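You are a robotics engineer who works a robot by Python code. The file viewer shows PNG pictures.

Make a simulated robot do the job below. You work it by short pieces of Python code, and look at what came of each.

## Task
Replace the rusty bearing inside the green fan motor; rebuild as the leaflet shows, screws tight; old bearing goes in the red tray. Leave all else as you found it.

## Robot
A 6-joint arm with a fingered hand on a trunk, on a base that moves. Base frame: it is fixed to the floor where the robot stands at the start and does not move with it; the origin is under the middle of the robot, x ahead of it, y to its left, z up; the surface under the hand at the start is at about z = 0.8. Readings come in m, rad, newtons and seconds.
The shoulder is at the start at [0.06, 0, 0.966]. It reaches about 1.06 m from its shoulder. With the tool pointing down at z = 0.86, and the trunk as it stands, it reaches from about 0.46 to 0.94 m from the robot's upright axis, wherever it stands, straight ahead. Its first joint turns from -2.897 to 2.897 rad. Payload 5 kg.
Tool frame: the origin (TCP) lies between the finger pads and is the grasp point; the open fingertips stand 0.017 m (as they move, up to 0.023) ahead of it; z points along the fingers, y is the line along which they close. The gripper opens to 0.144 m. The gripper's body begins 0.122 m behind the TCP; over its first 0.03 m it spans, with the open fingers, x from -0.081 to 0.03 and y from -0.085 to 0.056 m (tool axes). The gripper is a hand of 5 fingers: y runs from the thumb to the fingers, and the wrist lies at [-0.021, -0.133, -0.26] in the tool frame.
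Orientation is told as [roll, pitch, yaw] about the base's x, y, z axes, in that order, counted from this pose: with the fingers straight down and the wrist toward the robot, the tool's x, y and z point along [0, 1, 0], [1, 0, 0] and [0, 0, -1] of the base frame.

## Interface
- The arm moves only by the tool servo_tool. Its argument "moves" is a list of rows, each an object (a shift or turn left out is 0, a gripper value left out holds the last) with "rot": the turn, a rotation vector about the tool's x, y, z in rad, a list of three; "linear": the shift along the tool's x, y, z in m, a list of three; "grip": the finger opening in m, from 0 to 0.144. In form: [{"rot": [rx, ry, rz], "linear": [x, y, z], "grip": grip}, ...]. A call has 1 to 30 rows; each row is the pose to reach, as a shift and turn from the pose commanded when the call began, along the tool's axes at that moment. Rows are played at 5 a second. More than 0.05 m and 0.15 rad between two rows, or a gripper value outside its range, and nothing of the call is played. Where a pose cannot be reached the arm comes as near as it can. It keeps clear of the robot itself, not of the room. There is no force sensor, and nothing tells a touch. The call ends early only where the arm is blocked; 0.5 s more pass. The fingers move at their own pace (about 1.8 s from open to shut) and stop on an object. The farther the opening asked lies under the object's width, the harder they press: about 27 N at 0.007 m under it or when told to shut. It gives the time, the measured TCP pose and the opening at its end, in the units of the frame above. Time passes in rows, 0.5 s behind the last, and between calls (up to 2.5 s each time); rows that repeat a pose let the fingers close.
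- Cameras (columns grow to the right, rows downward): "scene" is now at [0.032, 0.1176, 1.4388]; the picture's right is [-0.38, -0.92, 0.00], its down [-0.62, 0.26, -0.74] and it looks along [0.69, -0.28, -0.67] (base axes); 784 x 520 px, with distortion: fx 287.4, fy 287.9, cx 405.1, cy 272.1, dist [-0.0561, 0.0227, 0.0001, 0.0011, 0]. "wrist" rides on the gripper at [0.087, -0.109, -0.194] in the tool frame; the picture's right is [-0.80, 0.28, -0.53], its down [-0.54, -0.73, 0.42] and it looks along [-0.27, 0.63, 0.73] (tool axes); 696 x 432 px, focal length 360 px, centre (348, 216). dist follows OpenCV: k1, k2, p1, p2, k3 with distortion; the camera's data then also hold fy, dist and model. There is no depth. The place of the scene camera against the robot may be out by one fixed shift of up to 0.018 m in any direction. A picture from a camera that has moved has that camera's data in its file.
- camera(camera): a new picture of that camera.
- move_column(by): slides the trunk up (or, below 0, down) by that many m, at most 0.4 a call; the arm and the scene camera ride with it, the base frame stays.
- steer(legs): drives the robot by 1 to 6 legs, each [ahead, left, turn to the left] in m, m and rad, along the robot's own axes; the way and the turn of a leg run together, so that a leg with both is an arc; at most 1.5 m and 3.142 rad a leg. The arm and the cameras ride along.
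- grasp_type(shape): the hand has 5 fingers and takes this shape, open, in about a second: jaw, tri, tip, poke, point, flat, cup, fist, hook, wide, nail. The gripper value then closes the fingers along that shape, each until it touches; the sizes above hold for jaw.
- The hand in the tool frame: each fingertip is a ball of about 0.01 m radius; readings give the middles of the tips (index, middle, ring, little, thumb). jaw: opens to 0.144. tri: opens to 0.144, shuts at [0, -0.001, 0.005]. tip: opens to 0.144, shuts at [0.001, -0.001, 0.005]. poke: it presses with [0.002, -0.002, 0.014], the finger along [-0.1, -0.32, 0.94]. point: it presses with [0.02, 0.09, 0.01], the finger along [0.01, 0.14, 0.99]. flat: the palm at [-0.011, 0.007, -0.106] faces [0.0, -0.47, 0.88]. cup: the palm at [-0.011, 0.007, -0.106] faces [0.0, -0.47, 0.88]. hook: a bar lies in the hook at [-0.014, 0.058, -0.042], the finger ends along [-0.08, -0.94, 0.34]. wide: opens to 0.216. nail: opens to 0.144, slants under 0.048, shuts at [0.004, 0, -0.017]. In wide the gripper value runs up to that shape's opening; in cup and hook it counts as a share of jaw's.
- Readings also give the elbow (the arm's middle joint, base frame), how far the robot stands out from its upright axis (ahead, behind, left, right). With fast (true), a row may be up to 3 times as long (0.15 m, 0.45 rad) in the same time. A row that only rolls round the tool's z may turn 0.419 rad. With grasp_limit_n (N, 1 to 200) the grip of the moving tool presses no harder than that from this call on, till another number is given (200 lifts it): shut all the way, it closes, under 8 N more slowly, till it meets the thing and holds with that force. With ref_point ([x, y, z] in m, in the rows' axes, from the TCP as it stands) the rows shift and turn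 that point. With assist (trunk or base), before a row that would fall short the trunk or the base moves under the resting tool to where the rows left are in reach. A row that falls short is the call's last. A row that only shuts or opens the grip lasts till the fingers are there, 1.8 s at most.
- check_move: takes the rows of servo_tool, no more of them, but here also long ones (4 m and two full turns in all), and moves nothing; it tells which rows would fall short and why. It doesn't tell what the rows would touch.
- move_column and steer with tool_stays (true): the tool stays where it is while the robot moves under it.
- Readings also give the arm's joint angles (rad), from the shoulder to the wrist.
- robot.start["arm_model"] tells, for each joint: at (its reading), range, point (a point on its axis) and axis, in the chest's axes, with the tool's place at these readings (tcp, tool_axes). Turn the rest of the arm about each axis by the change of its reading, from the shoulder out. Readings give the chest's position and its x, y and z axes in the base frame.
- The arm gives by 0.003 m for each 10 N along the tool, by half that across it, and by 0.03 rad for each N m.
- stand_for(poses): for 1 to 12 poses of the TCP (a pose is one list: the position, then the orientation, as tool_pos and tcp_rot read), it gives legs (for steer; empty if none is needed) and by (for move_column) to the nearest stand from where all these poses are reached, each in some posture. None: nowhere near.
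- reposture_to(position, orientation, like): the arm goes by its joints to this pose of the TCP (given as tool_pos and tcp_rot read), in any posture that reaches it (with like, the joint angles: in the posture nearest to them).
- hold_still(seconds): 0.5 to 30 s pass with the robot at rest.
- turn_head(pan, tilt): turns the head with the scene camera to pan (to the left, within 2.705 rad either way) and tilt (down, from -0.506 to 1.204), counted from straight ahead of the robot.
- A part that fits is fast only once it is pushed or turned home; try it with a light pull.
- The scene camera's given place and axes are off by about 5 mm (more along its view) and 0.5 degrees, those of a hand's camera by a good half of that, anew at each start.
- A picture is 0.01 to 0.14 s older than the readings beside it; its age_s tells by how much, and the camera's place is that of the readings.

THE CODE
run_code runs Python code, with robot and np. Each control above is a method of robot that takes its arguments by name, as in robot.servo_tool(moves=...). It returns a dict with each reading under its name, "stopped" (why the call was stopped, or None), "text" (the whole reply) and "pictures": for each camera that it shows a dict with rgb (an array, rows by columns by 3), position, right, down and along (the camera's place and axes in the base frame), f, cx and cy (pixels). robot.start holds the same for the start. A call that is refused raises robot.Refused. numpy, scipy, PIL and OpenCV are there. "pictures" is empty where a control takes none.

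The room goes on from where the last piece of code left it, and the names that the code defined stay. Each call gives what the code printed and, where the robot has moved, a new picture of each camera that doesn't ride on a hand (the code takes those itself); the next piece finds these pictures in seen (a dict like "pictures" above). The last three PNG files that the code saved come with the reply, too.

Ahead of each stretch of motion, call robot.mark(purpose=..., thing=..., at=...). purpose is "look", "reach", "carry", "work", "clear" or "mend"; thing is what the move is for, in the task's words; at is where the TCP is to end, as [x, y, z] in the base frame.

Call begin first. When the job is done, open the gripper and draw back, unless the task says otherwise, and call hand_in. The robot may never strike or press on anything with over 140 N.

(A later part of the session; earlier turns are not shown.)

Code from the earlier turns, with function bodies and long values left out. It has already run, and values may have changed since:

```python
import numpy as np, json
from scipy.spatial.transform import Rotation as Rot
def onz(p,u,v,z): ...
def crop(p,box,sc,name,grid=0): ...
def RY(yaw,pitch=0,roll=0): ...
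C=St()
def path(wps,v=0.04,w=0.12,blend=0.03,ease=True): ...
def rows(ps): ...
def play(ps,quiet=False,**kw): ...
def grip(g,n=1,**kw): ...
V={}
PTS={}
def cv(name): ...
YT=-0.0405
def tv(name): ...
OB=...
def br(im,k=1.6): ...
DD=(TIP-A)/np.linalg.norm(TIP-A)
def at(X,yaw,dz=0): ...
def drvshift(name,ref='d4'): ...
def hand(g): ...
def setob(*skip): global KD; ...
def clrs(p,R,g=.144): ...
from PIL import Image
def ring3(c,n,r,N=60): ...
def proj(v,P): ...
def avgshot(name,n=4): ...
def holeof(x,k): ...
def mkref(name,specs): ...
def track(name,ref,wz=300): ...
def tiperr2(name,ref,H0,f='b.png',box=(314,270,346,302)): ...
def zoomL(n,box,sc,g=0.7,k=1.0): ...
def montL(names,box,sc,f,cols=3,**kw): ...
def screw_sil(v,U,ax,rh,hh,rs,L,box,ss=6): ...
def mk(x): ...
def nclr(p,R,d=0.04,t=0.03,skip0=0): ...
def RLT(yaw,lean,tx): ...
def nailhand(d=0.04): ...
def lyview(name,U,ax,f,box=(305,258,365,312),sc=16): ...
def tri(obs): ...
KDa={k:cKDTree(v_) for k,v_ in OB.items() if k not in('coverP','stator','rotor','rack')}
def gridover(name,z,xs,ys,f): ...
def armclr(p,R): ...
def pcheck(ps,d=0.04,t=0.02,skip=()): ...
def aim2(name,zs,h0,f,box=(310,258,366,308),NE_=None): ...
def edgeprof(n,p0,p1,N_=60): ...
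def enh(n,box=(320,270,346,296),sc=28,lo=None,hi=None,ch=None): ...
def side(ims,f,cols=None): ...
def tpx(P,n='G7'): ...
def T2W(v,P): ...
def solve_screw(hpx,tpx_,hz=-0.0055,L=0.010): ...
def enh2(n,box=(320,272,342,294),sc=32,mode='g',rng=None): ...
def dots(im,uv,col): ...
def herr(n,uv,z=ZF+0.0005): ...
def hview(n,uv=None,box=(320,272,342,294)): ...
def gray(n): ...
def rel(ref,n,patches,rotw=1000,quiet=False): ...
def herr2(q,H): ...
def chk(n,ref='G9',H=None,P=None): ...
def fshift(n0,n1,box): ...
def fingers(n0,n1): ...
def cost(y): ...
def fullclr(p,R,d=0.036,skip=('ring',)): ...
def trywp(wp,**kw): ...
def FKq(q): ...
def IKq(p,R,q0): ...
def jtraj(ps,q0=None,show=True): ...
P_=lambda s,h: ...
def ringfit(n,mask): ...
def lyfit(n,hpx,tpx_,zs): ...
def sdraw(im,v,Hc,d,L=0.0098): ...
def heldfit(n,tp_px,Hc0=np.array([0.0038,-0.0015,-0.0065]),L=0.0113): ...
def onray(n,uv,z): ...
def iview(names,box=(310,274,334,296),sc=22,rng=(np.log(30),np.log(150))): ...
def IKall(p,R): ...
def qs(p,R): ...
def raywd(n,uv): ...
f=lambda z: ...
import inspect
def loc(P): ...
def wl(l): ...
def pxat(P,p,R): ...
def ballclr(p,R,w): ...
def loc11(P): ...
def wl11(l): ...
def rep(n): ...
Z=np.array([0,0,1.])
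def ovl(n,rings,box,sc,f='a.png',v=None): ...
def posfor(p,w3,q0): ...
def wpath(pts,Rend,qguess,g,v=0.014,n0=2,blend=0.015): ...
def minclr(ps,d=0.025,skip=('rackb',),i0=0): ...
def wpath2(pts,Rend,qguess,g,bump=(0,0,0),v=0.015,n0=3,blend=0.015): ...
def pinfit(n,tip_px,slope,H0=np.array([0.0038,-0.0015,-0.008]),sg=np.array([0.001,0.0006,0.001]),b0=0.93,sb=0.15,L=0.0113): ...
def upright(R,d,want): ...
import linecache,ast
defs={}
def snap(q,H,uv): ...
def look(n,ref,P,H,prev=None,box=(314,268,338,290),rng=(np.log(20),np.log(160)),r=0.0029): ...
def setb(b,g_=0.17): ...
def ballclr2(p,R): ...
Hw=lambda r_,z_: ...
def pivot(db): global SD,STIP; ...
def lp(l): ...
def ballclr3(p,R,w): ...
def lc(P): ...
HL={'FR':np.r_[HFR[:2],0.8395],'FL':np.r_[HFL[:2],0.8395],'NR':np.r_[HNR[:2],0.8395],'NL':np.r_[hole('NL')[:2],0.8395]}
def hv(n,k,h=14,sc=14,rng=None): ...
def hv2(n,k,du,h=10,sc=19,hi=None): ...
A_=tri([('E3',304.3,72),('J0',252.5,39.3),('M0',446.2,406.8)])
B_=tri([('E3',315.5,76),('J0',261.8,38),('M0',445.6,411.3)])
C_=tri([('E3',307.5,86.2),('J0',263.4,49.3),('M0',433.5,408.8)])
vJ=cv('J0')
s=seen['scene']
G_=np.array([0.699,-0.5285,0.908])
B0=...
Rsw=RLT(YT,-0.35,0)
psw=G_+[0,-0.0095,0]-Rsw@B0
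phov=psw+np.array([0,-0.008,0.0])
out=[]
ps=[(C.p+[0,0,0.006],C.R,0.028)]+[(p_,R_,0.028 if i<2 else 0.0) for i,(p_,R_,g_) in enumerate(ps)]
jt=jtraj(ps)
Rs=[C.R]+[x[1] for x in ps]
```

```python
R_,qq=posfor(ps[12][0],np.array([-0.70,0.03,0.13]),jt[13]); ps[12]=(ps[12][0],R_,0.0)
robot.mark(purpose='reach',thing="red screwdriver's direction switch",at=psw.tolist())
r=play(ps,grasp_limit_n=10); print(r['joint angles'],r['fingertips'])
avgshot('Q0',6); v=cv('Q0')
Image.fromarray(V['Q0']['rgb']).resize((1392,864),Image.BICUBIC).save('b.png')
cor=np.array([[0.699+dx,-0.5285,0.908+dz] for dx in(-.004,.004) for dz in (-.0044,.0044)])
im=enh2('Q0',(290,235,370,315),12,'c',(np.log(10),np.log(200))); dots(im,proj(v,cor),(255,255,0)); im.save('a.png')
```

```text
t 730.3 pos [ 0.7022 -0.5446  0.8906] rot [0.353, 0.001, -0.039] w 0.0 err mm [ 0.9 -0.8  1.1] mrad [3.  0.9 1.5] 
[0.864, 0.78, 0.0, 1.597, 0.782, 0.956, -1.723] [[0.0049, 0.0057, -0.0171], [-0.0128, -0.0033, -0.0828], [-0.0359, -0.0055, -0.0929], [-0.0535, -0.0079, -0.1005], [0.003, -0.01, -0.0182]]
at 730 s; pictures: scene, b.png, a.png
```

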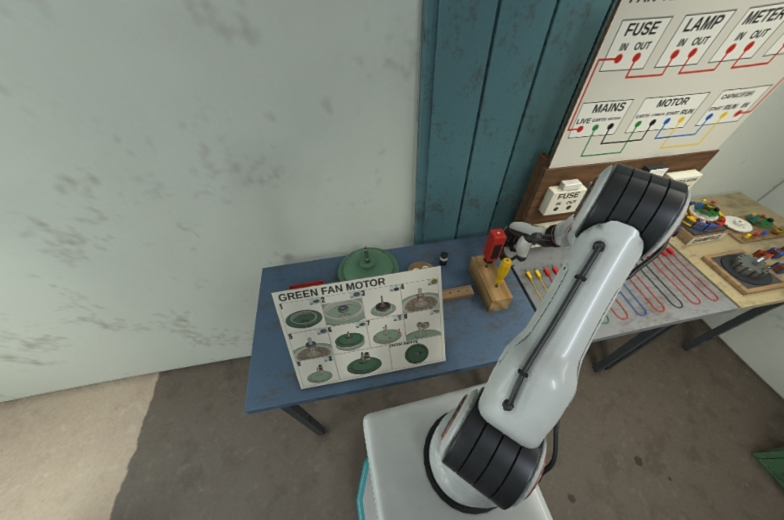

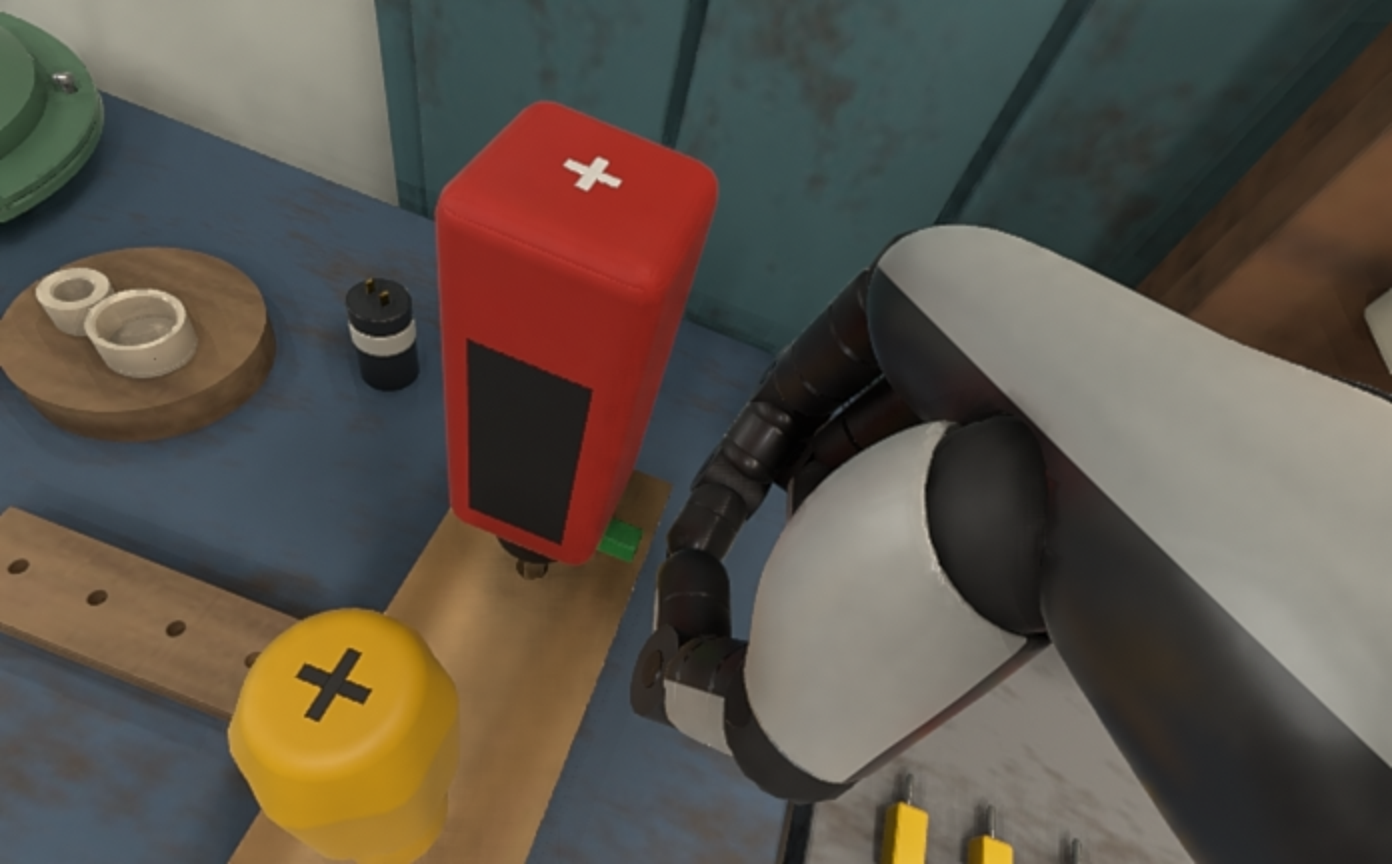

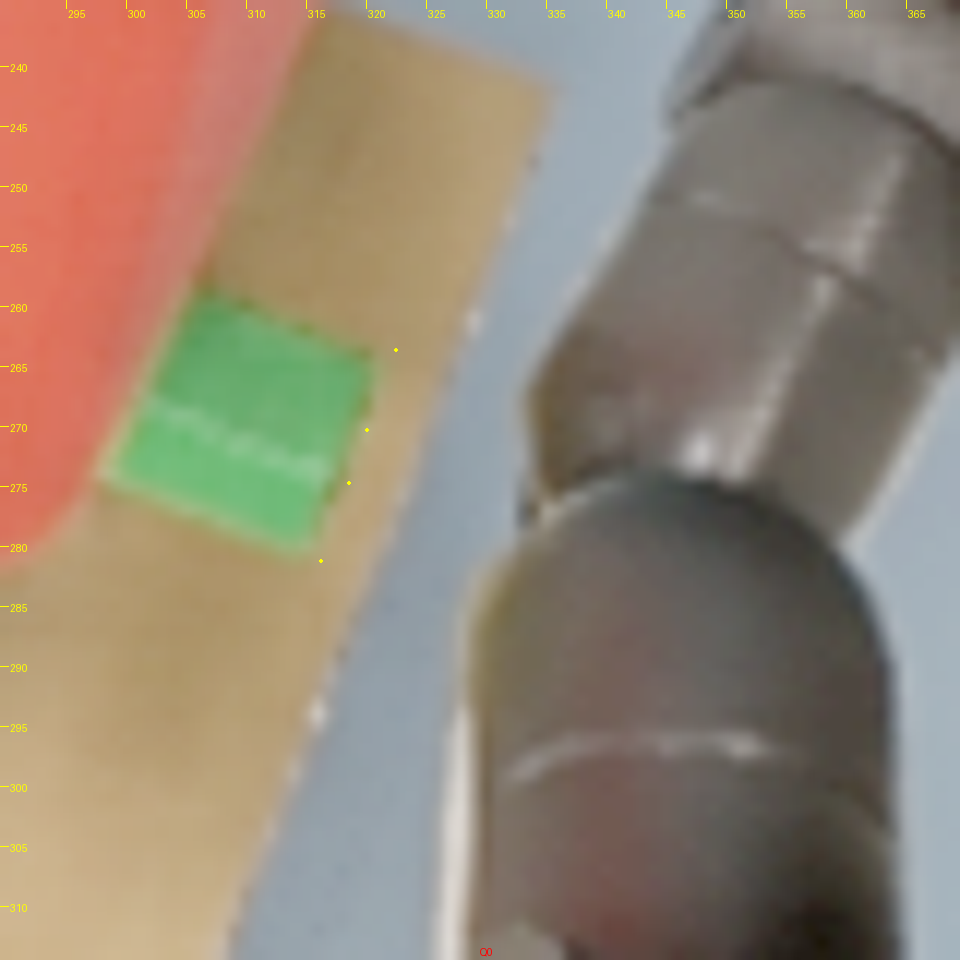

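```python
dsw=np.array([np.sin(-YT),np.cos(YT),0])
p0=C.p+np.array([-0.0005,0,-0.001])
robot.mark(purpose='work',thing="red screwdriver's direction switch",at=(p0+dsw*0.0205).tolist())
play(path([(p0+dsw*0.007,C.R,0.0),(p0+dsw*0.019,C.R,0.0)],v=0.004,blend=0.001))
avgshot('Q1',4); print(C.last['fingertips'])
v1=cv('Q1'); P_=np.array([onz(v,296,86.5,1.024),onz(v,266,284,0.869),onz(v,167,342,0.994)]); print(proj(v1,P_))
crop(V['Q1'],(100,20,420,400),3,'a.png',20)
```

```text
t 732.0 pos [ 0.7021 -0.5258  0.8891] rot [0.353, 0.001, -0.039] w 0.0 err mm [ 0.5 -1.   0.6] mrad [3.  0.9 1.5] 
[[0.0049, 0.0057, -0.0171], [-0.0128, -0.0033, -0.0828], [-0.0359, -0.0055, -0.0929], [-0.0535, -0.0079, -0.1005], [0.003, -0.01, -0.0182]]
[[345.26   102.435 ]
 [291.7018 292.6862]
 [231.104  364.5187]]
at 732 s; pictures: scene, a.png
```

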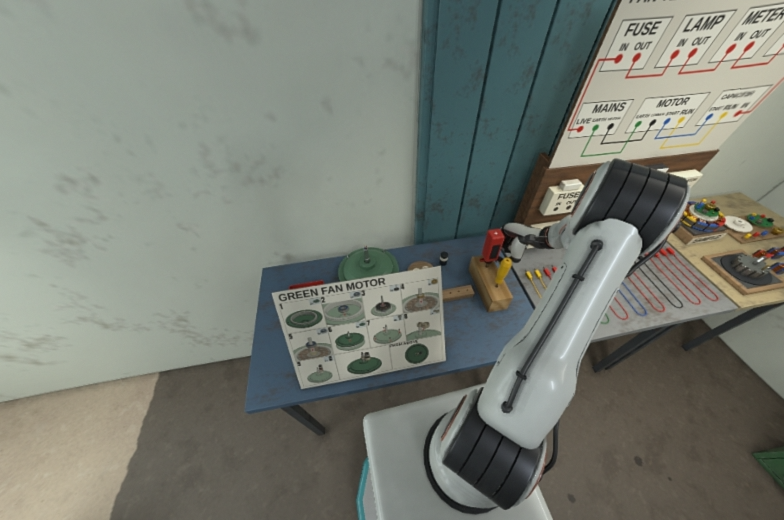

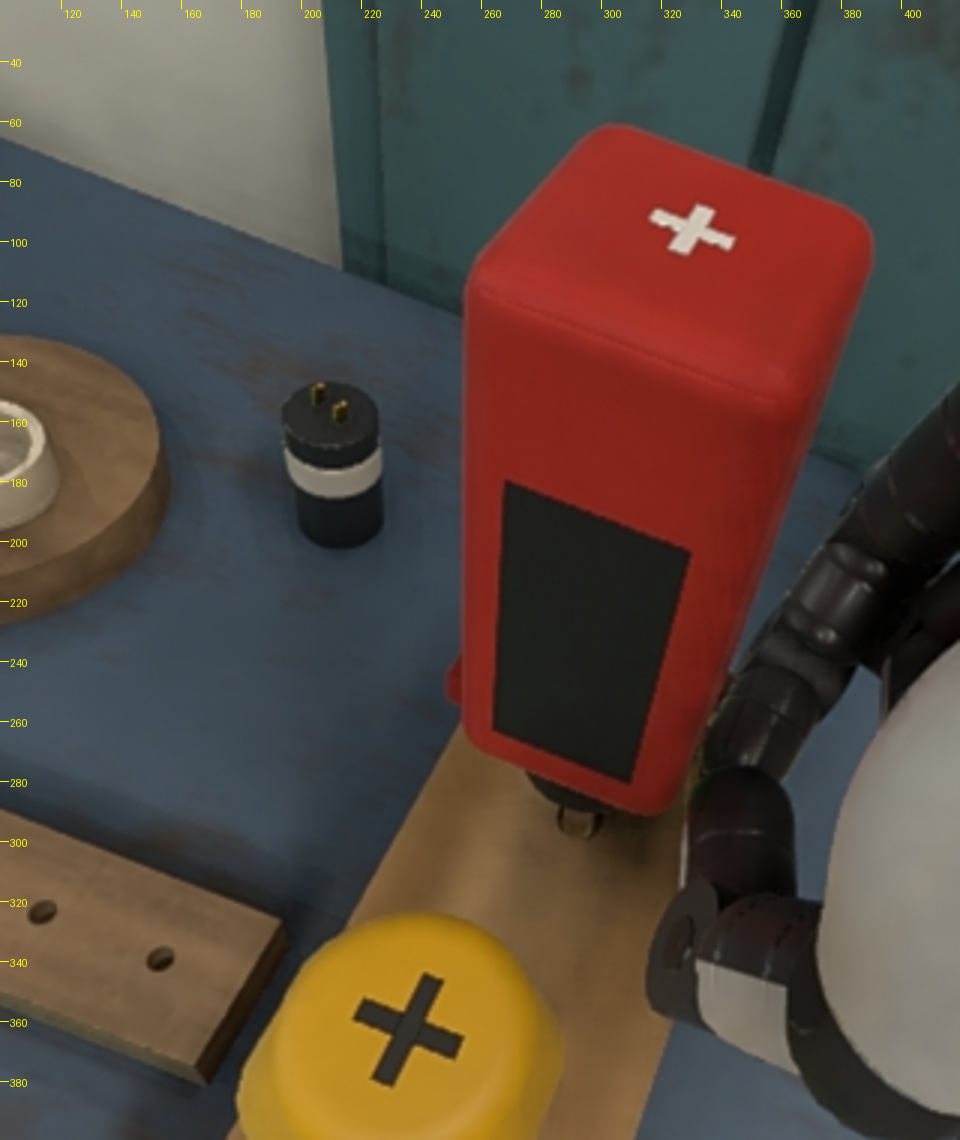

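```python
side([br(crop(V['Q1'],(235,225,285,285),10,'c.png',10),1.6),br(crop(V['Q1'],(305,250,355,310),10,'c.png',10),1.8)],'a.png',2)
print('top',onz(v1,330,96,1.024).round(4),'was',P_[0].round(4))
for nm,u,z in (('red low near',(248.5,252.5),0.9036),('red top near',(248.3,245.5),0.9124),('red top far',(253,238),0.9124)): print(nm,onz(v1,*u,z).round(4))
print('pad low left/right',onz(v1,263.8,263,0.925).round(4),onz(v1,310.3,280.5,0.925).round(4))
print('before',onz(v,235,256,0.925).round(4),onz(v,281,272,0.925).round(4))
```

```text
top [ 0.7049 -0.4915  1.024 ] was [ 0.7044 -0.4975  1.024 ]
red low near [ 0.6979 -0.4647  0.9036]
red top near [ 0.6976 -0.4647  0.9124]
red top far [ 0.7034 -0.465   0.9124]
pad low left/right [ 0.6837 -0.4796  0.925 ] [ 0.683  -0.5065  0.925 ]
before [ 0.6822 -0.4825  0.925 ] [ 0.6822 -0.5088  0.925 ]
at 732 s; pictures: c.png, a.png
```

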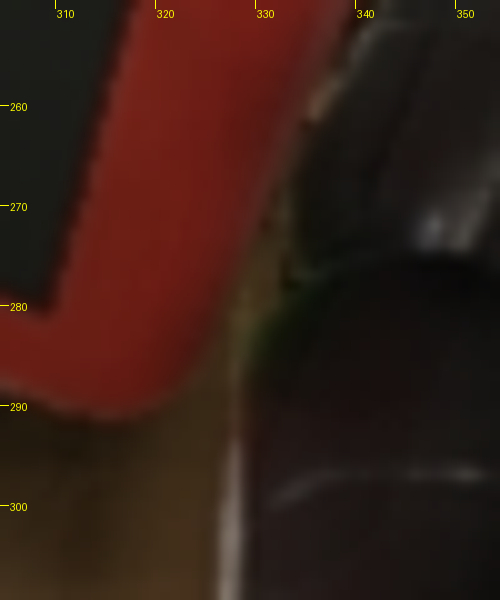

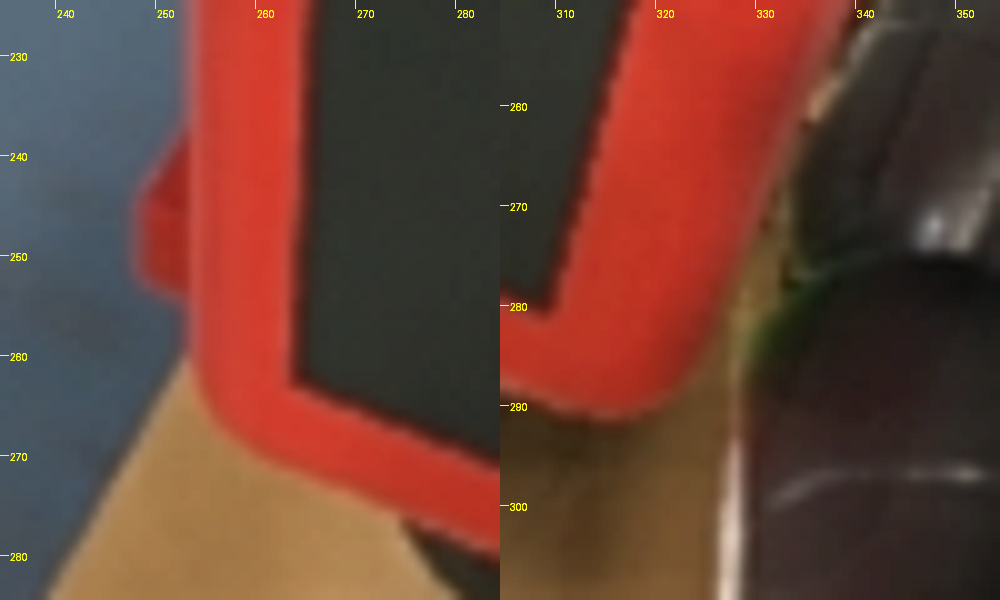

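```python
Rd=RY(YT)
robot.mark(purpose='reach',thing='red screwdriver',at=[0.7,-0.494,0.963])
ps=path([(C.p-dsw*0.014+[0,0,0.004],C.R,0.0),(np.array([0.701,-0.55,0.97]),C.R,0.0),(np.array([0.70,-0.54,1.045]),RLT(YT,-0.2,0),0.0),(np.array([0.70,-0.494,1.062]),Rd,0.0)],v=0.025,w=0.1,blend=0.012)
print(pcheck(ps,0.02,0.03)); jt=jtraj(ps)
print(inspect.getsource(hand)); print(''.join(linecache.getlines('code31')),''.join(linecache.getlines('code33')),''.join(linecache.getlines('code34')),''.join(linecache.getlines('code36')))
```

```text
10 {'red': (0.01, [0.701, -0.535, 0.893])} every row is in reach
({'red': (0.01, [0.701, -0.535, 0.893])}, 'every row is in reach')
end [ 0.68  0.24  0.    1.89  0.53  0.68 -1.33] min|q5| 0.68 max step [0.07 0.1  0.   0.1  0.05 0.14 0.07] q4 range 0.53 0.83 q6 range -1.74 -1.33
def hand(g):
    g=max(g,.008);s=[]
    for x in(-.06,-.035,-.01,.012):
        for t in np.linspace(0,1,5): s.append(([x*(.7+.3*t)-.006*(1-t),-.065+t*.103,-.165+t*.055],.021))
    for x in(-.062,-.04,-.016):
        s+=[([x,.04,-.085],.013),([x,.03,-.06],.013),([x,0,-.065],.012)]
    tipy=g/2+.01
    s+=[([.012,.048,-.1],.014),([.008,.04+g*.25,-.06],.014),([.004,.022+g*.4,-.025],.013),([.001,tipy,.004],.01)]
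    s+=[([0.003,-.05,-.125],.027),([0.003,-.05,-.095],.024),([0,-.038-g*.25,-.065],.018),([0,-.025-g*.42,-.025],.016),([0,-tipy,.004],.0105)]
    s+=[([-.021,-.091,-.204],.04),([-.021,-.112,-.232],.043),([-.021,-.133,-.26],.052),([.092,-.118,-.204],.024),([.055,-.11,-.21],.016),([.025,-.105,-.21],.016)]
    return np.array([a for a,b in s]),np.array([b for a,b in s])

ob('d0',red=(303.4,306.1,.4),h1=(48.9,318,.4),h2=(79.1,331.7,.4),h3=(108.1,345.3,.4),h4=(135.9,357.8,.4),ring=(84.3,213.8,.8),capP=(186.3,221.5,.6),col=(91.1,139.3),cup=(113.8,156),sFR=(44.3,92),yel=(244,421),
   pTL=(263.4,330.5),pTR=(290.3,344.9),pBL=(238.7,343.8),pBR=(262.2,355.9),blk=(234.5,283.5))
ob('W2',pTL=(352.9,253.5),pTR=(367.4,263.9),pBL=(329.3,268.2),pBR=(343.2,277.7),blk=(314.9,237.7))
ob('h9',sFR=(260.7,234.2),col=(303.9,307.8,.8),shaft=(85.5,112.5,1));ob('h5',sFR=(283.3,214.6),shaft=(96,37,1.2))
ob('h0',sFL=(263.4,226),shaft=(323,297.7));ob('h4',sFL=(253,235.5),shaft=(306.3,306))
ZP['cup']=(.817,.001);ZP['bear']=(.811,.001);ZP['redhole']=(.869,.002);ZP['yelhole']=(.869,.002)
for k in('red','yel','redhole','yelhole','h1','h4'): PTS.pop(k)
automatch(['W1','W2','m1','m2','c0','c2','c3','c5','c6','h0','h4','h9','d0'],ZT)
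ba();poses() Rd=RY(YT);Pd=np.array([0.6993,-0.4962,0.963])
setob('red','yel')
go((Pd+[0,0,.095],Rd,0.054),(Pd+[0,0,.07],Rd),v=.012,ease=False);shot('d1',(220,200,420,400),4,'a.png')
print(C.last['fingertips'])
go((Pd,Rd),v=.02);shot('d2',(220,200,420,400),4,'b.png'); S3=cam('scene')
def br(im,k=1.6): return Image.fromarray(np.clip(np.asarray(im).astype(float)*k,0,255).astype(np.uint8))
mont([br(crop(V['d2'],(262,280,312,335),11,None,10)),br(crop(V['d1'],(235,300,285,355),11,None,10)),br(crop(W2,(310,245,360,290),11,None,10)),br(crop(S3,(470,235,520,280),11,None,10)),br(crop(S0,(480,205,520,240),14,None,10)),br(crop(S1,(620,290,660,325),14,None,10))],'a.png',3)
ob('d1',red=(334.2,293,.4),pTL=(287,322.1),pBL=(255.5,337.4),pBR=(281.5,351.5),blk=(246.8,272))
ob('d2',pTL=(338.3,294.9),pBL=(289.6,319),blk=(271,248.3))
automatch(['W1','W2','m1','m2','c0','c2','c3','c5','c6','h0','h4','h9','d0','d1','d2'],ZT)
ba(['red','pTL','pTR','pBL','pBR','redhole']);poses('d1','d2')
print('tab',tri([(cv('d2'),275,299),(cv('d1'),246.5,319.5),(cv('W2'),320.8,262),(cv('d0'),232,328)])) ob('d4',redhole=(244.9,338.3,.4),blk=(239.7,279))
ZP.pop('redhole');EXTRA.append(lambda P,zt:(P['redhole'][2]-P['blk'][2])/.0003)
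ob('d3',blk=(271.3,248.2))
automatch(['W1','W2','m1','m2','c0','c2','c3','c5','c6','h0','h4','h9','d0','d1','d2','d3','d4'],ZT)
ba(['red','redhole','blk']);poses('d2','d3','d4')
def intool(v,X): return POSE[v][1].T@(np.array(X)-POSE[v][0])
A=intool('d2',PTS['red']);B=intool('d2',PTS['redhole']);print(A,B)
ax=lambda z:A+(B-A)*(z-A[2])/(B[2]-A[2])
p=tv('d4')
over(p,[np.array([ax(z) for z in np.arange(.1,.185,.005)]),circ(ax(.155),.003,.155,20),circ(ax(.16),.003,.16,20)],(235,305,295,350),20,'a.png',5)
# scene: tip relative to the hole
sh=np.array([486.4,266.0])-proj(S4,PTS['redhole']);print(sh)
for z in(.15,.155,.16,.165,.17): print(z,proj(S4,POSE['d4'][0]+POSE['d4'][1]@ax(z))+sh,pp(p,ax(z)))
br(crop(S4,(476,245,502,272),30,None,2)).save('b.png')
at 732 s; pictures: scene
```

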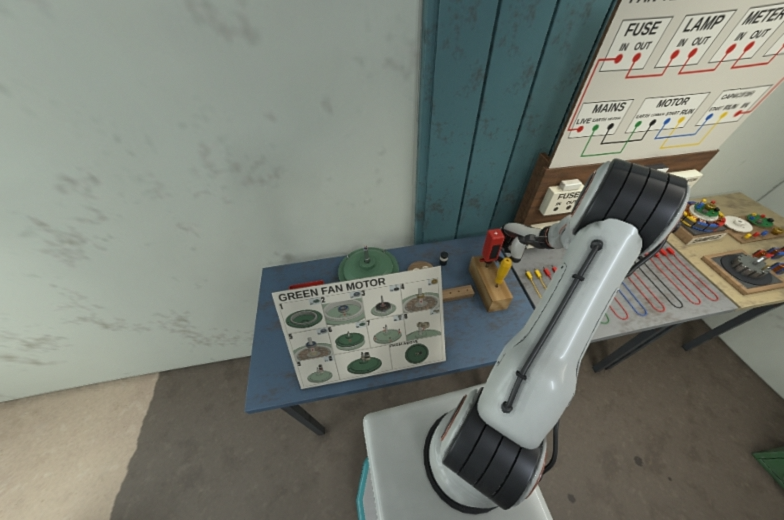

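```python
play(ps)
r=robot.grasp_type(shape='tri'); C.last=r; C.g=0.144; print(r['fingertips'])
avgshot('Q2',6); v=cv('Q2')
side([br(crop(V['Q2'],(220,240,400,400),4,'c.png',20),1.4),br(crop(V['d1'],(220,240,400,400),4,'c.png',20),1.4)],'a.png',2)
print(V['d1']['cp'],V['d2']['cp'])
```

```text
t 735.0 pos [ 0.7011 -0.4933  1.0643] rot [-0.001, -0.002, -0.041] w 0.0 err mm [1.1 0.7 2.3] mrad [-1.1 -2.  -0.5] 
[[0.0102, 0.0788, 0.0046], [-0.0152, 0.0715, 0.0048], [-0.0368, -0.0104, -0.0792], [-0.0515, -0.0108, -0.0903], [0.0001, -0.0786, 0.004]]
[ 0.6993 -0.4962  1.033 ] [ 0.6993 -0.4962  0.963 ]
at 736 s; pictures: scene, c.png, a.png
```

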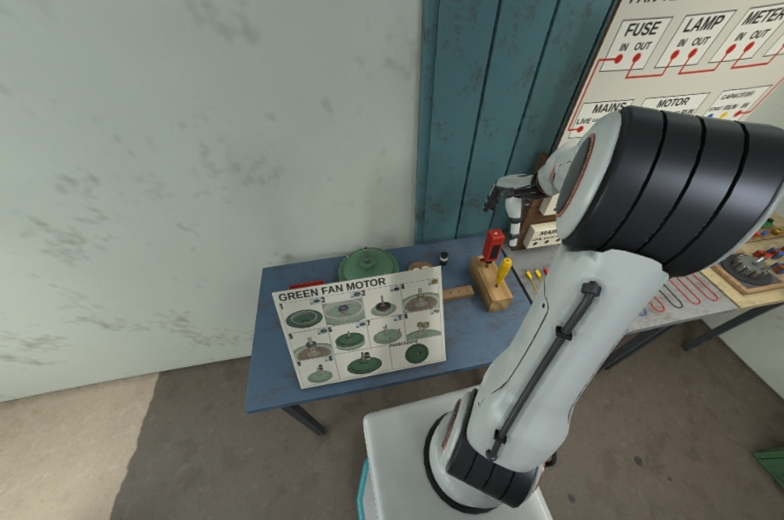

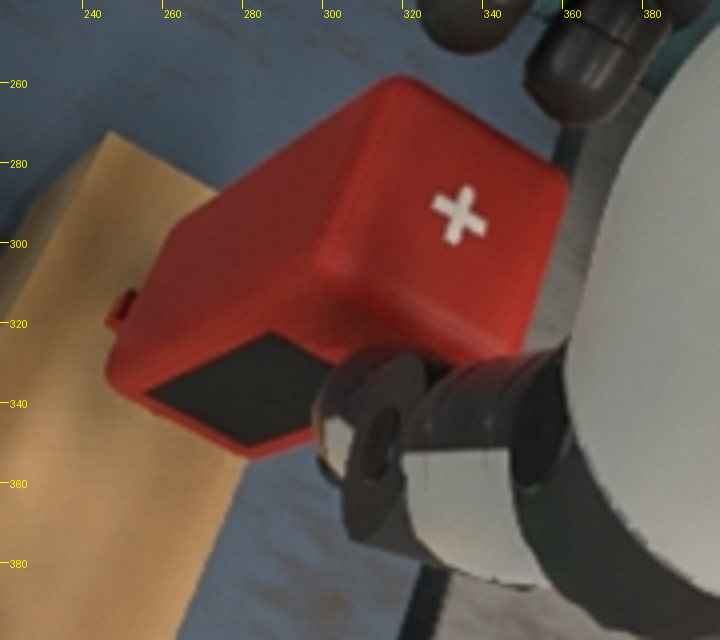

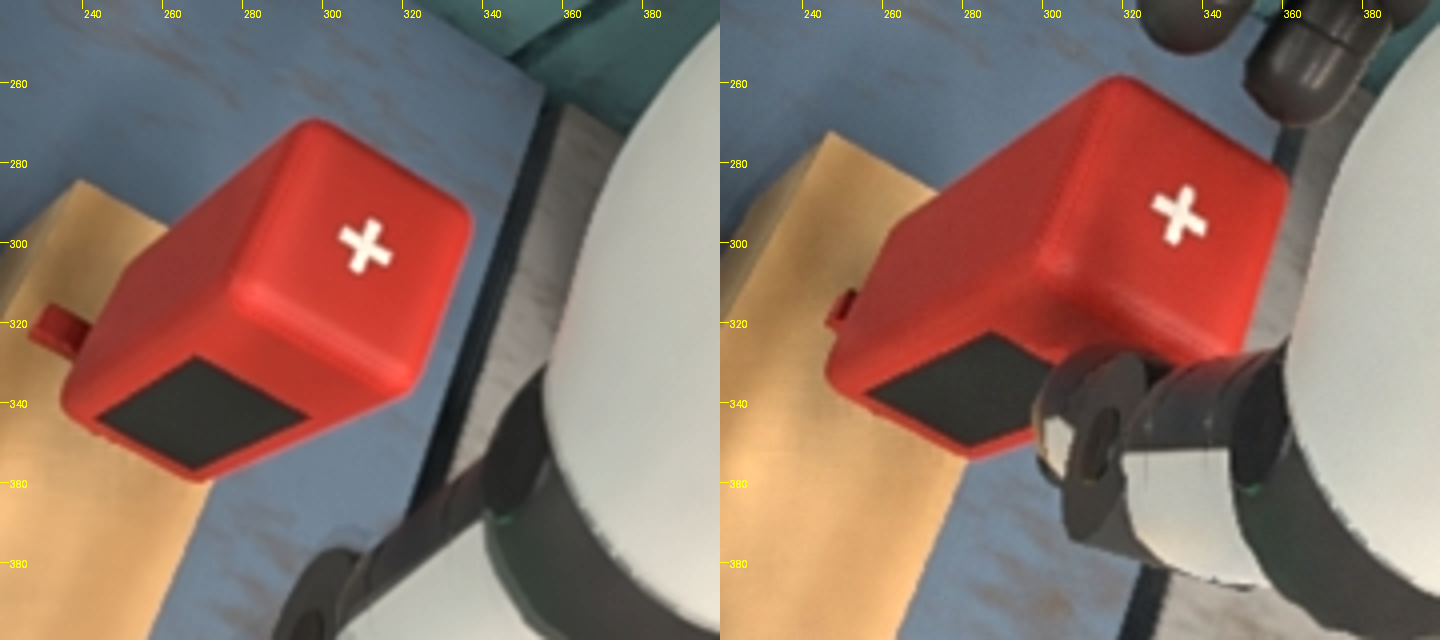

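```python
vd=cv('d1')
for nm,a,b,z in (('cross',(310.7,300.7),(334.2,293),1.024),('pTL',(268.2,328),(287,322.1),0.980),('pBL',(243.2,343.7),(255.5,337.4),0.925),('pBR',(267.8,357),(281.5,351.5),0.925),('blk',(239.2,284),(246.8,272),0.869)):
    print(nm,onz(v,*a,z).round(4),onz(vd,*b,z).round(4),((onz(v,*a,z)-onz(vd,*b,z))*1000).round(1))
print(v['tp']-C.p, vd['tp']-V['d1']['cp'], cv('d2')['tp']-V['d2']['cp'], PTS['pTL'],PTS['pBL'],PTS['red'])
print('red end',onz(v,226.2,321.5,0.9036),onz(vd,245.8,320.2,0.9036))
```

```text
cross [ 0.7031 -0.492   1.024 ] [ 0.6989 -0.4989  1.024 ] [4.1 6.9 0. ]
pTL [ 0.6865 -0.4823  0.98  ] [ 0.6831 -0.4892  0.98  ] [3.4 6.9 0. ]
pBL [ 0.6828 -0.4819  0.925 ] [ 0.68  -0.486  0.925] [2.8 4.1 0. ]
pBR [ 0.6812 -0.5078  0.925 ] [ 0.6785 -0.5118  0.925 ] [2.7 4.  0. ]
blk [ 0.7532 -0.4633  0.869 ] [ 0.7527 -0.4638  0.869 ] [0.4 0.5 0. ]
[0.0011 0.0006 0.0017] [-0.0012 -0.0012  0.0008] [-0.001  -0.0023  0.0005] [ 0.678  -0.4847  0.9943] [ 0.6779 -0.4843  0.9317] [ 0.6991 -0.499   1.0238]
red end [ 0.7003 -0.463   0.9036] [ 0.6962 -0.477   0.9036]
at 736 s; pictures: none, as the robot has not moved
```

```python
Rd2=RLT(YT,0.025,0.01); Pd2=np.array([0.7010,-0.4935,0.9625]); upv=-Rd2[:,2]
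setob('red','yel','coverP','stator','rotor','holder','rack')
ps=[(C.p+(Pd2+upv*0.075-C.p)*s,Rd2 if s>0.4 else RLT(YT,0.012,0.005),0.054) for s in (0.1,0.25,0.42,0.6,0.8,1.0)]
sv=(C.p,C.R,C.g); C.p,C.R,C.g=ps[-1]; ps+=path([(Pd2,Rd2,0.054)],v=0.018); C.p,C.R,C.g=sv
play(ps,grasp_limit_n=40)
avgshot('Q3',4); print(C.last['fingertips'])
side([br(crop(V[n],(240,220,400,380),4,'c.png',20),1.4) for n in ('Q3','d2')],'a.png',2)
```

```text
t 742.0 pos [ 0.7012 -0.495   0.9634] rot [-0.021, 0.014, -0.041] w 0.0543 err mm [ 0.2 -1.5  0.9] mrad [ 4.2  3.8 -0.3] 
[[0.0119, 0.0372, 0.0062], [-0.0123, 0.0372, 0.0051], [-0.035, -0.0102, -0.0788], [-0.0512, -0.0109, -0.0879], [0.0001, -0.0392, 0.0038]]
at 742 s; pictures: scene, c.png, a.png
```

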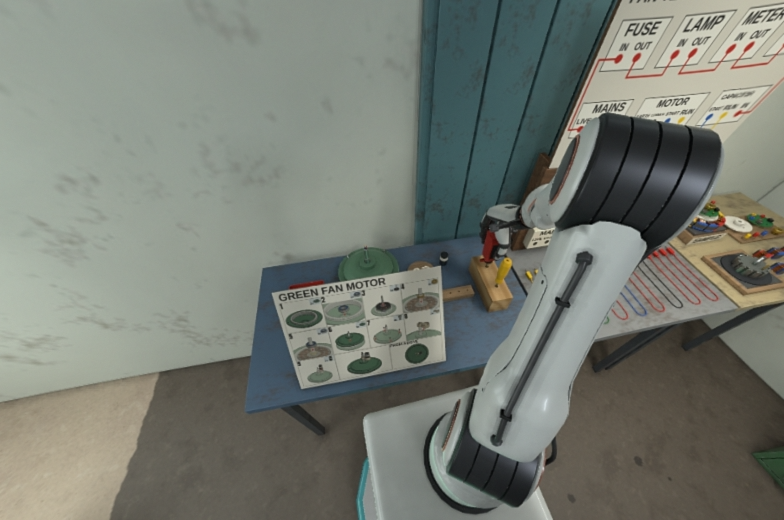

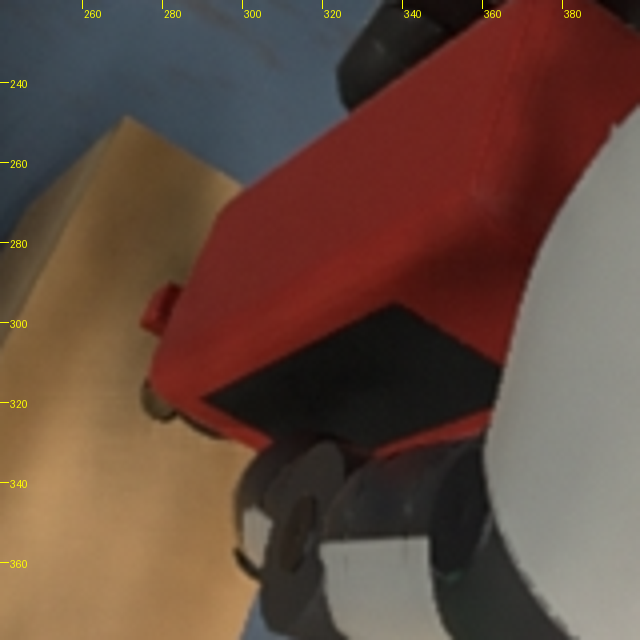

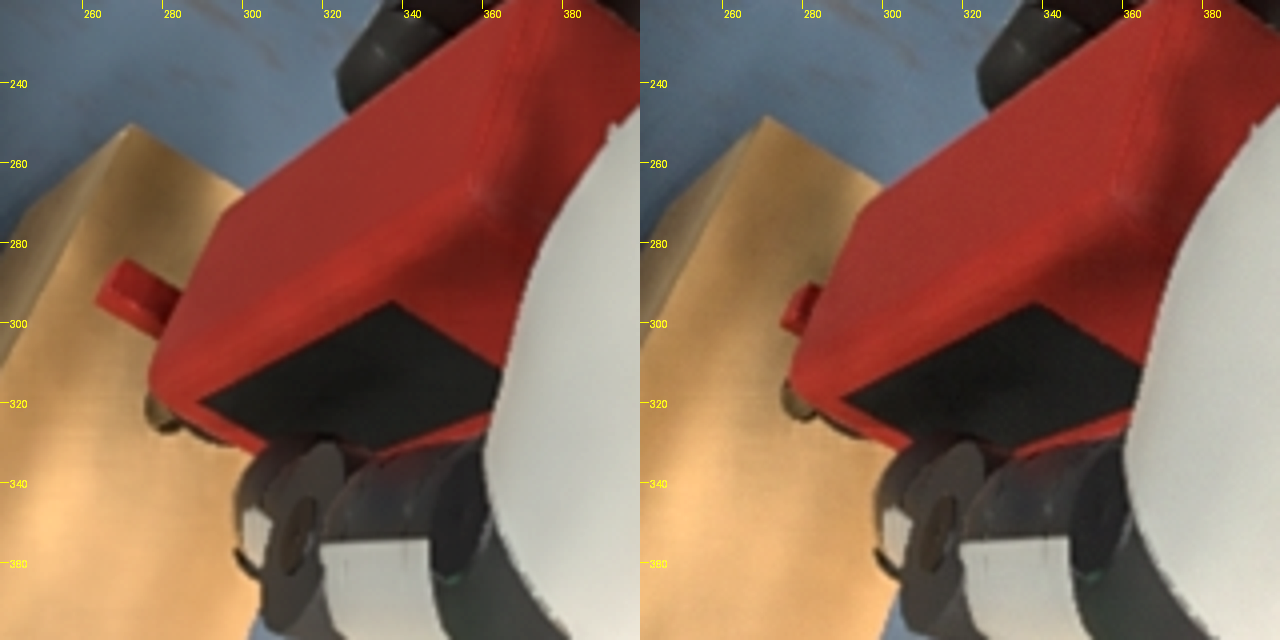

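```python
grip(0.0,3,grasp_limit_n=40); avgshot('Q4',3)
robot.mark(purpose='carry',thing='red screwdriver',at=(Pd2+upv*0.095).tolist())
play(path([(Pd2+upv*0.095,Rd2,0.0)],v=0.02))
avgshot('Q5',10); print(C.last['fingertips'])
side([enh2(n,(238,312,288,352),12,'c',(np.log(15),np.log(200))) for n in ('Q5','d4')],'a.png',2)
print(drvshift('Q5'))
```

```text
t 743.9 pos [ 0.7009 -0.4951  0.9632] rot [-0.023, 0.015, -0.042] w 0.0369 err mm [-0.1 -1.6  0.7] mrad [ 2.2  4.9 -1.3] 
t 745.5 pos [ 0.7029 -0.4934  1.0592] rot [-0.024, 0.012, -0.045] w 0.0367 err mm [ 0.9 -2.2  1.7] mrad [ 1.1  2.  -4.3] 
[[0.0118, 0.0268, 0.0051], [-0.0133, 0.0271, 0.0055], [-0.035, -0.0052, -0.093], [-0.0517, -0.0069, -0.0991], [0.0001, -0.0301, 0.0041]]
Traceback (most recent call last):
  File "code581", line 6, in <module>
    print(drvshift('Q5'))
          ~~~~~~~~^^^^^^
  File "code45", line 9, in drvshift
    lo=track(V[ref],V[name],(285,312,300,323));hi=track(V[ref],V[name],(330,290,347,302));p=tv(ref)
  File "code347", line 11, in track
    POSE.pop(name,None); v=cv(name); D=np.zeros(3)
    ~~~~~~~~^^^^^^^^^^^
TypeError: unhashable type: 'dict'
at 746 s; pictures: scene, a.png
```

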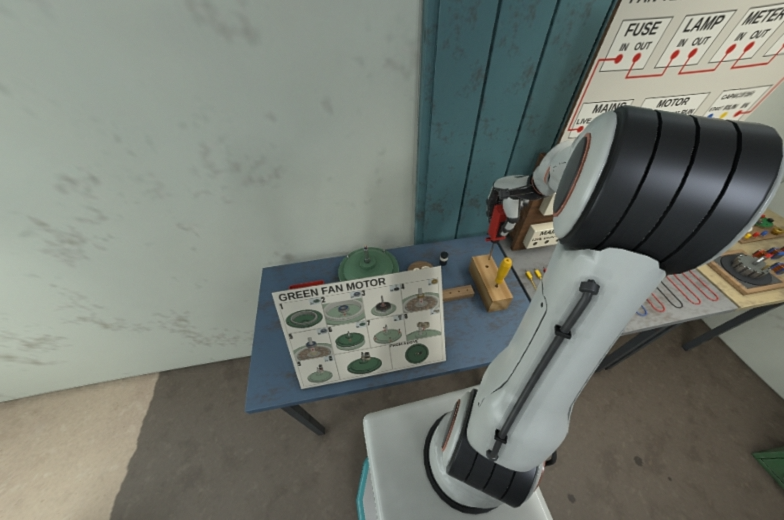

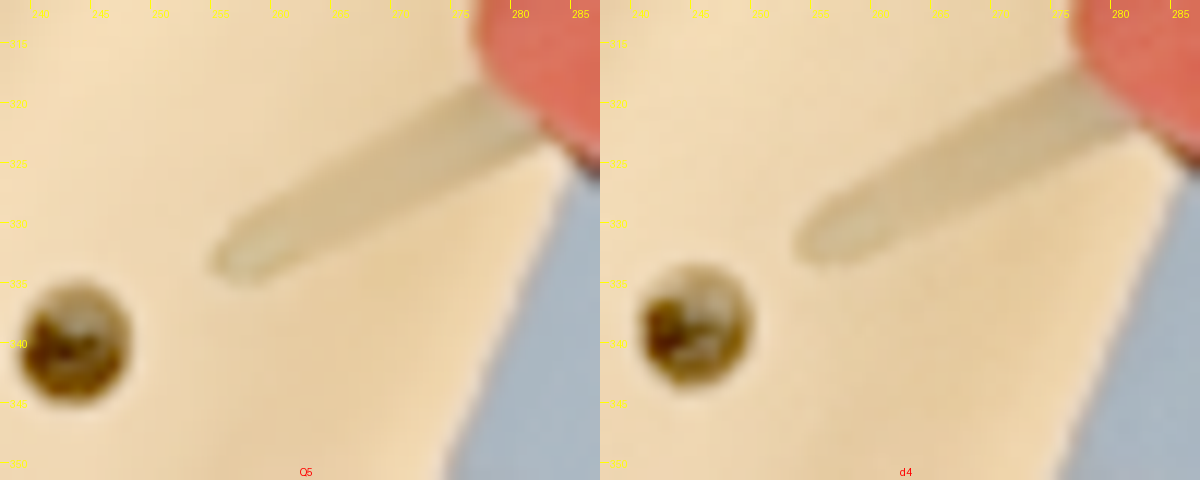

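```python
for fn in ('at','Rdrv','tipview','travel','settip','tv','hold'): 
    print(defs[fn][0], defs[fn][1] if fn in('at','tipview','travel','tv','hold') else '')
Ttop=onz(tv('d4'),253.8,332.3,.158)-DD*0.219
TIP=onray('Q5',(255.1,333.9),0.158); print(TIP, onray('Q5',(253.8,332.3),0.158),onz(tv('d4'),253.8,332.3,.158))
Ttop=Ttop+ (onray('Q5',(337.5,294.5),-0.031)-onray('Q5',(338.3,294.9),-0.031))
DD=(TIP-Ttop)/np.linalg.norm(TIP-Ttop); print(DD)
```

```text
code37 def at(X,yaw,dz=0):
    R=Rdrv(yaw);return (np.array(X)+[0,0,dz]-R@TIP,R)
code37 
code46 def tipview(name,X,f='a.png',box=(230,312,280,352),sc=14,circles=None,doreg=True):
    shot(name,f=None)
    if doreg: D=reg(name,circles)
    updtip(name);p=cv(name);t=p['tp']+p['tR']@TIP
    print(name,'tip-target mm',((t-X)*1000).round(1),'pred px',pp(p,X).round(1),'tip px',pp(p,t).round(1))
    im=br(over(p,[X,t],box,sc,None,5),1.5);ImageDraw.Draw(im).text((40,20),name)
    if f: im.save(f)
    return im
code54 def travel(up,*wps,v=.03,blend=.012):
    sv=(C.p.copy(),C.R.copy(),C.g)
    if up: C.p,C.R=up[-1][0],up[-1][1]
    ps=up+path(wps,v,.12,blend);C.p,C.R,C.g=sv
    c=min(clr(p,R,g) for p,R,g in ps)
    if c<.012: raise RuntimeError('clearance %.3f'%c)
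    return play(ps)
code57 
code17 def tv(name):
    p=V[name];R=MR@Rot.from_rotvec(CAL[3:]).as_matrix()
    return dict(rgb=p['rgb'],position=MP+CAL[:3],right=R[:,0],down=R[:,1],along=R[:,2],f=F,cx=347.5,cy=215.5)
code40 def hold(s=.5):
    r=robot.hold_still(seconds=s);C.last=r;mp,mR=meas(r)
    print('t',r['t'],'pos',mp,'rot',r['tcp_rot'],'w',r['gripper_width'],'err mm',((mp-C.p)*1000).round(1),'mrad',(Rot.from_matrix(mR@C.R.T).as_rotvec()*1000).round(1));return r
[ 0.0001 -0.0008  0.158 ] [ 0.002 -0.     0.158] [ 0.002 -0.     0.158]
[-0.0005 -0.0052  1.    ]
at 746 s; pictures: none, as the robot has not moved
```

```python
OB['holder']=KDa['holder'].data; OB['shaft']=KDa['shaft'].data; OB['dome']=KDa['dome'].data
setob('red','coverP','stator','rotor','rack')
ZS=0.8463
SS={k:np.r_[HL[k][:2]+np.array([-0.0008,0.0004]),ZS] for k in HL}; print(SS)
def dcheck(ps):
    cs=[clrs(p,R,0.037) for p,R,g in ps]; c={k:round(min(x[k] for x in cs),3) for k in cs[0]}
    Dp=np.array([[0,0,z] for z in np.linspace(-0.05,0.155,20)]); rad=np.where(Dp[:,2]<0.06,0.033,np.where(Dp[:,2]<0.075,0.015,0.004))
    dc={k:round(min((t.query(p+Dp@R.T)[0]-rad).min() for p,R,g in ps),3) for k,t in KD.items()}
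    print(len(ps),'hand',{k:x for k,x in c.items() if x<0.04},'driver',{k:x for k,x in dc.items() if x<0.03},robot.check_move(moves=rows(ps[:30]))['text'].split('\n')[0]); jtraj(ps)
S=SS['NR']
ps=path([at([0.715,-0.40,0.905],0.15),at([0.73,-0.22,0.885],0.4),at(S,0.45,0.022),at(S,0.45,0.006)],v=0.03,blend=0.015)
dcheck(ps)
```

```text
{'FR': array([ 0.8758, -0.1737,  0.8463]), 'FL': array([ 0.8821, -0.036 ,  0.8463]), 'NR': array([ 0.7381, -0.1674,  0.8463]), 'NL': array([ 0.7444, -0.0297,  0.8463])}
13 hand {} driver {'dome': 0.009} every row is in reach
end [ 0.1   0.21  0.    2.09  0.77  0.49 -1.42] min|q5| 0.49 max step [0.06 0.03 0.   0.03 0.05 0.04 0.04] q4 range 0.49 0.77 q6 range -1.42 -1.28
at 746 s; pictures: scene
```

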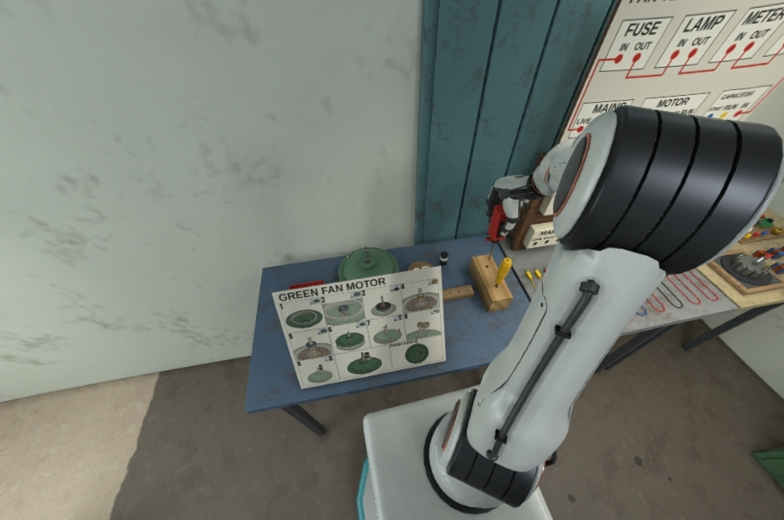

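```python
robot.mark(purpose='reach',thing='near right screw',at=at(S,0.45)[0].tolist())
play(ps)
def dview(n,X,prev=None,box=(238,320,270,346),sc=20,rng=(np.log(12),np.log(140)),navg=8):
    avgshot(n,navg); vv=cv(n); t=vv['tp']+vv['tR']@TIP; print(n,'tip-target mm',((t-X)*1000).round(1),'pred px',proj(vv,X)[0].round(1),'tip px',proj(vv,t)[0].round(1))
    ims=[enh2(k,box,sc,'c',rng) for k in ([prev] if prev else [])+[n,n]]
    dots(ims[-1],proj(vv,ring3(X,Z,0.004,24)),(255,255,0)); dots(ims[-1],proj(vv,t),(0,255,255)); side(ims,'a.png',len(ims)); return vv
v=dview('R0',S)
Image.fromarray(V['R0']['rgb']).resize((1392,864),Image.BICUBIC).save('b.png')
```

```text
t 749.2 pos [ 0.7404 -0.1676  1.0128] rot [0.004, -0.002, 0.446] w 0.0362 err mm [2.3 0.  2.5] mrad [ 1.8  4.4 -4. ] 
R0 tip-target mm [ 1.4 -0.3  8. ] pred px [251.  336.1] tip px [255.1 333.9]
at 749 s; pictures: scene, a.png, b.png
```

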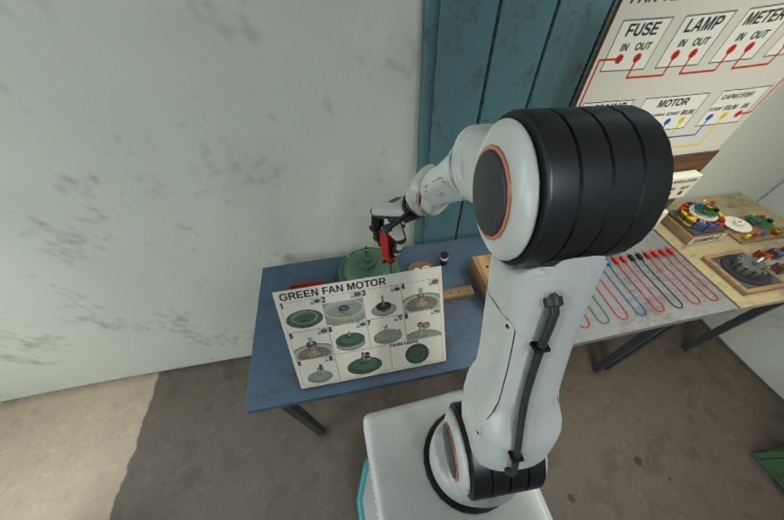

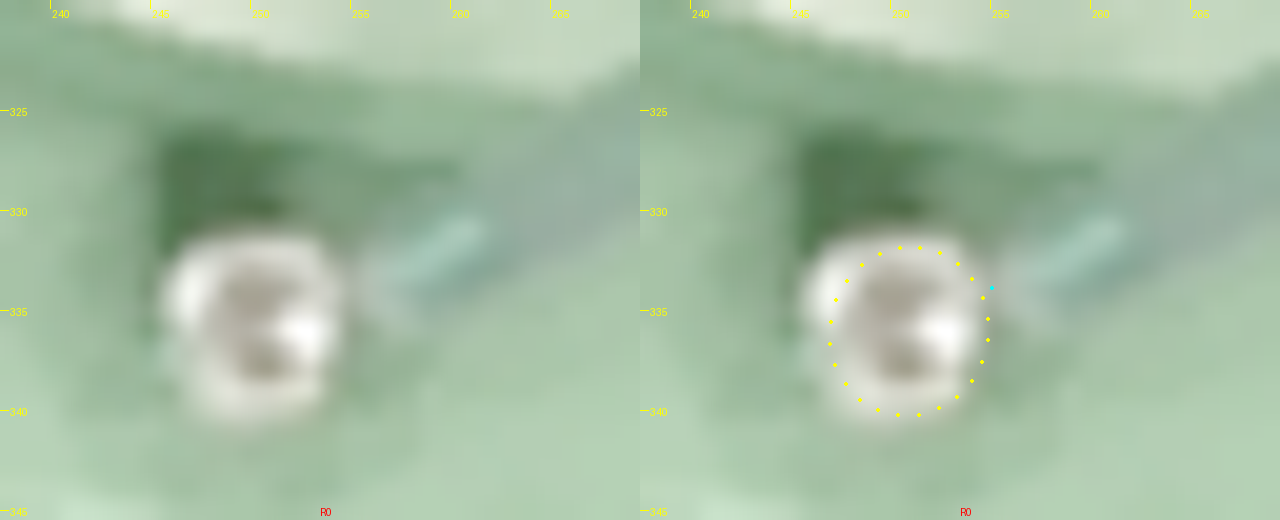

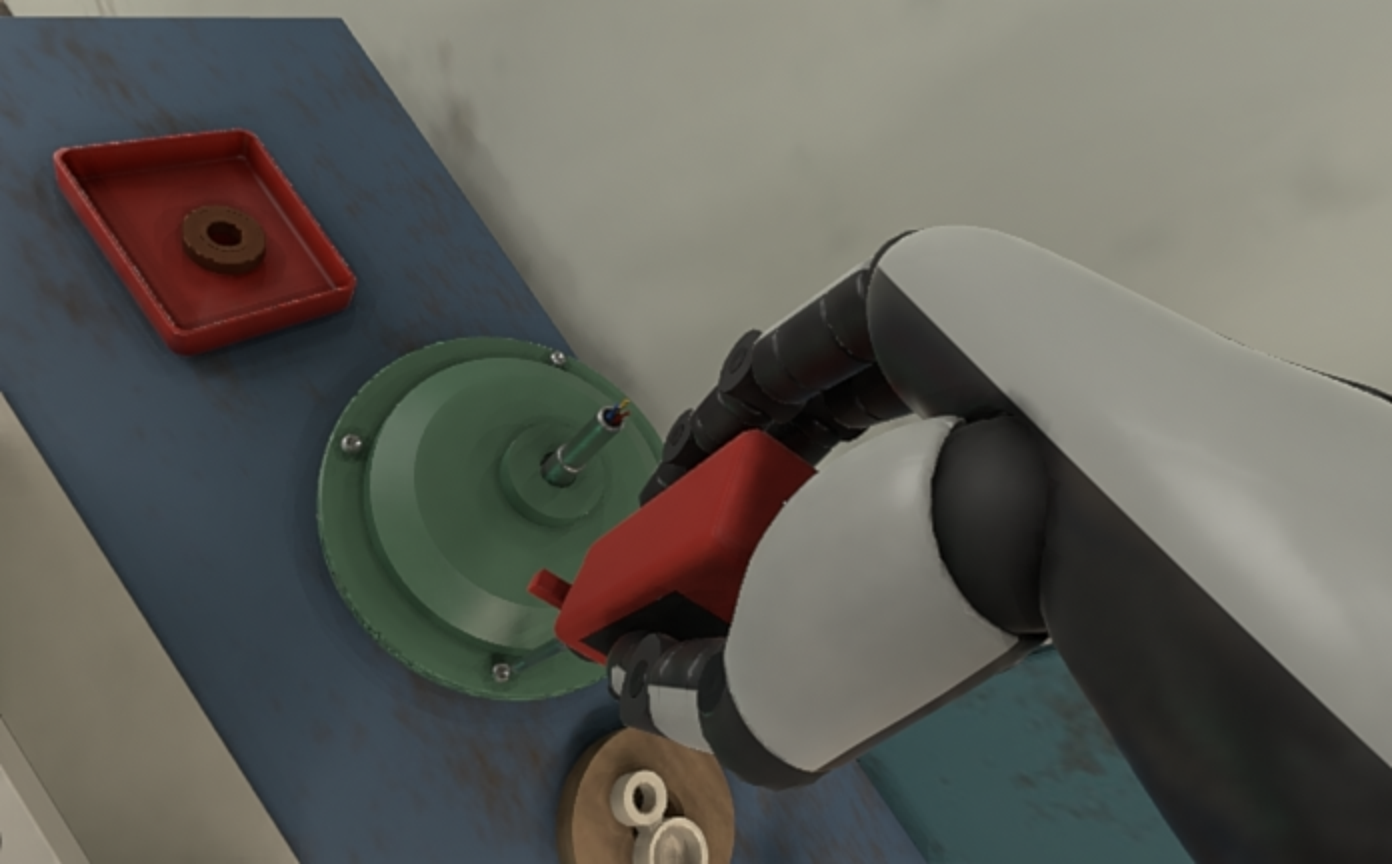

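```python
def derr(n,uv,z): vv=cv(n); X=onz(vv,*uv,z); e=X-(vv['tp']+vv['tR']@TIP); print('err mm',(e*1000).round(1)); return X,e
S,e=derr('R0',(250.7,335.4),ZS)
p0=C.p+e
play([(p0+[0,0,0.004],C.R,0.0),(p0+[0,0,0.001],C.R,0.0)])
v=dview('R1',S,'R0')
```

```text
err mm [-1.3  1.  -8. ]
t 750.0 pos [ 0.7378 -0.1668  1.0043] rot [0.004, -0.002, 0.446] w 0.0362 err mm [ 0.9 -0.2  1. ] mrad [ 1.8  4.4 -4. ] 
R1 tip-target mm [-1.1  1.1  0.1] pred px [256.6 334.1] tip px [255.1 333.9]
at 750 s; pictures: scene, a.png
```

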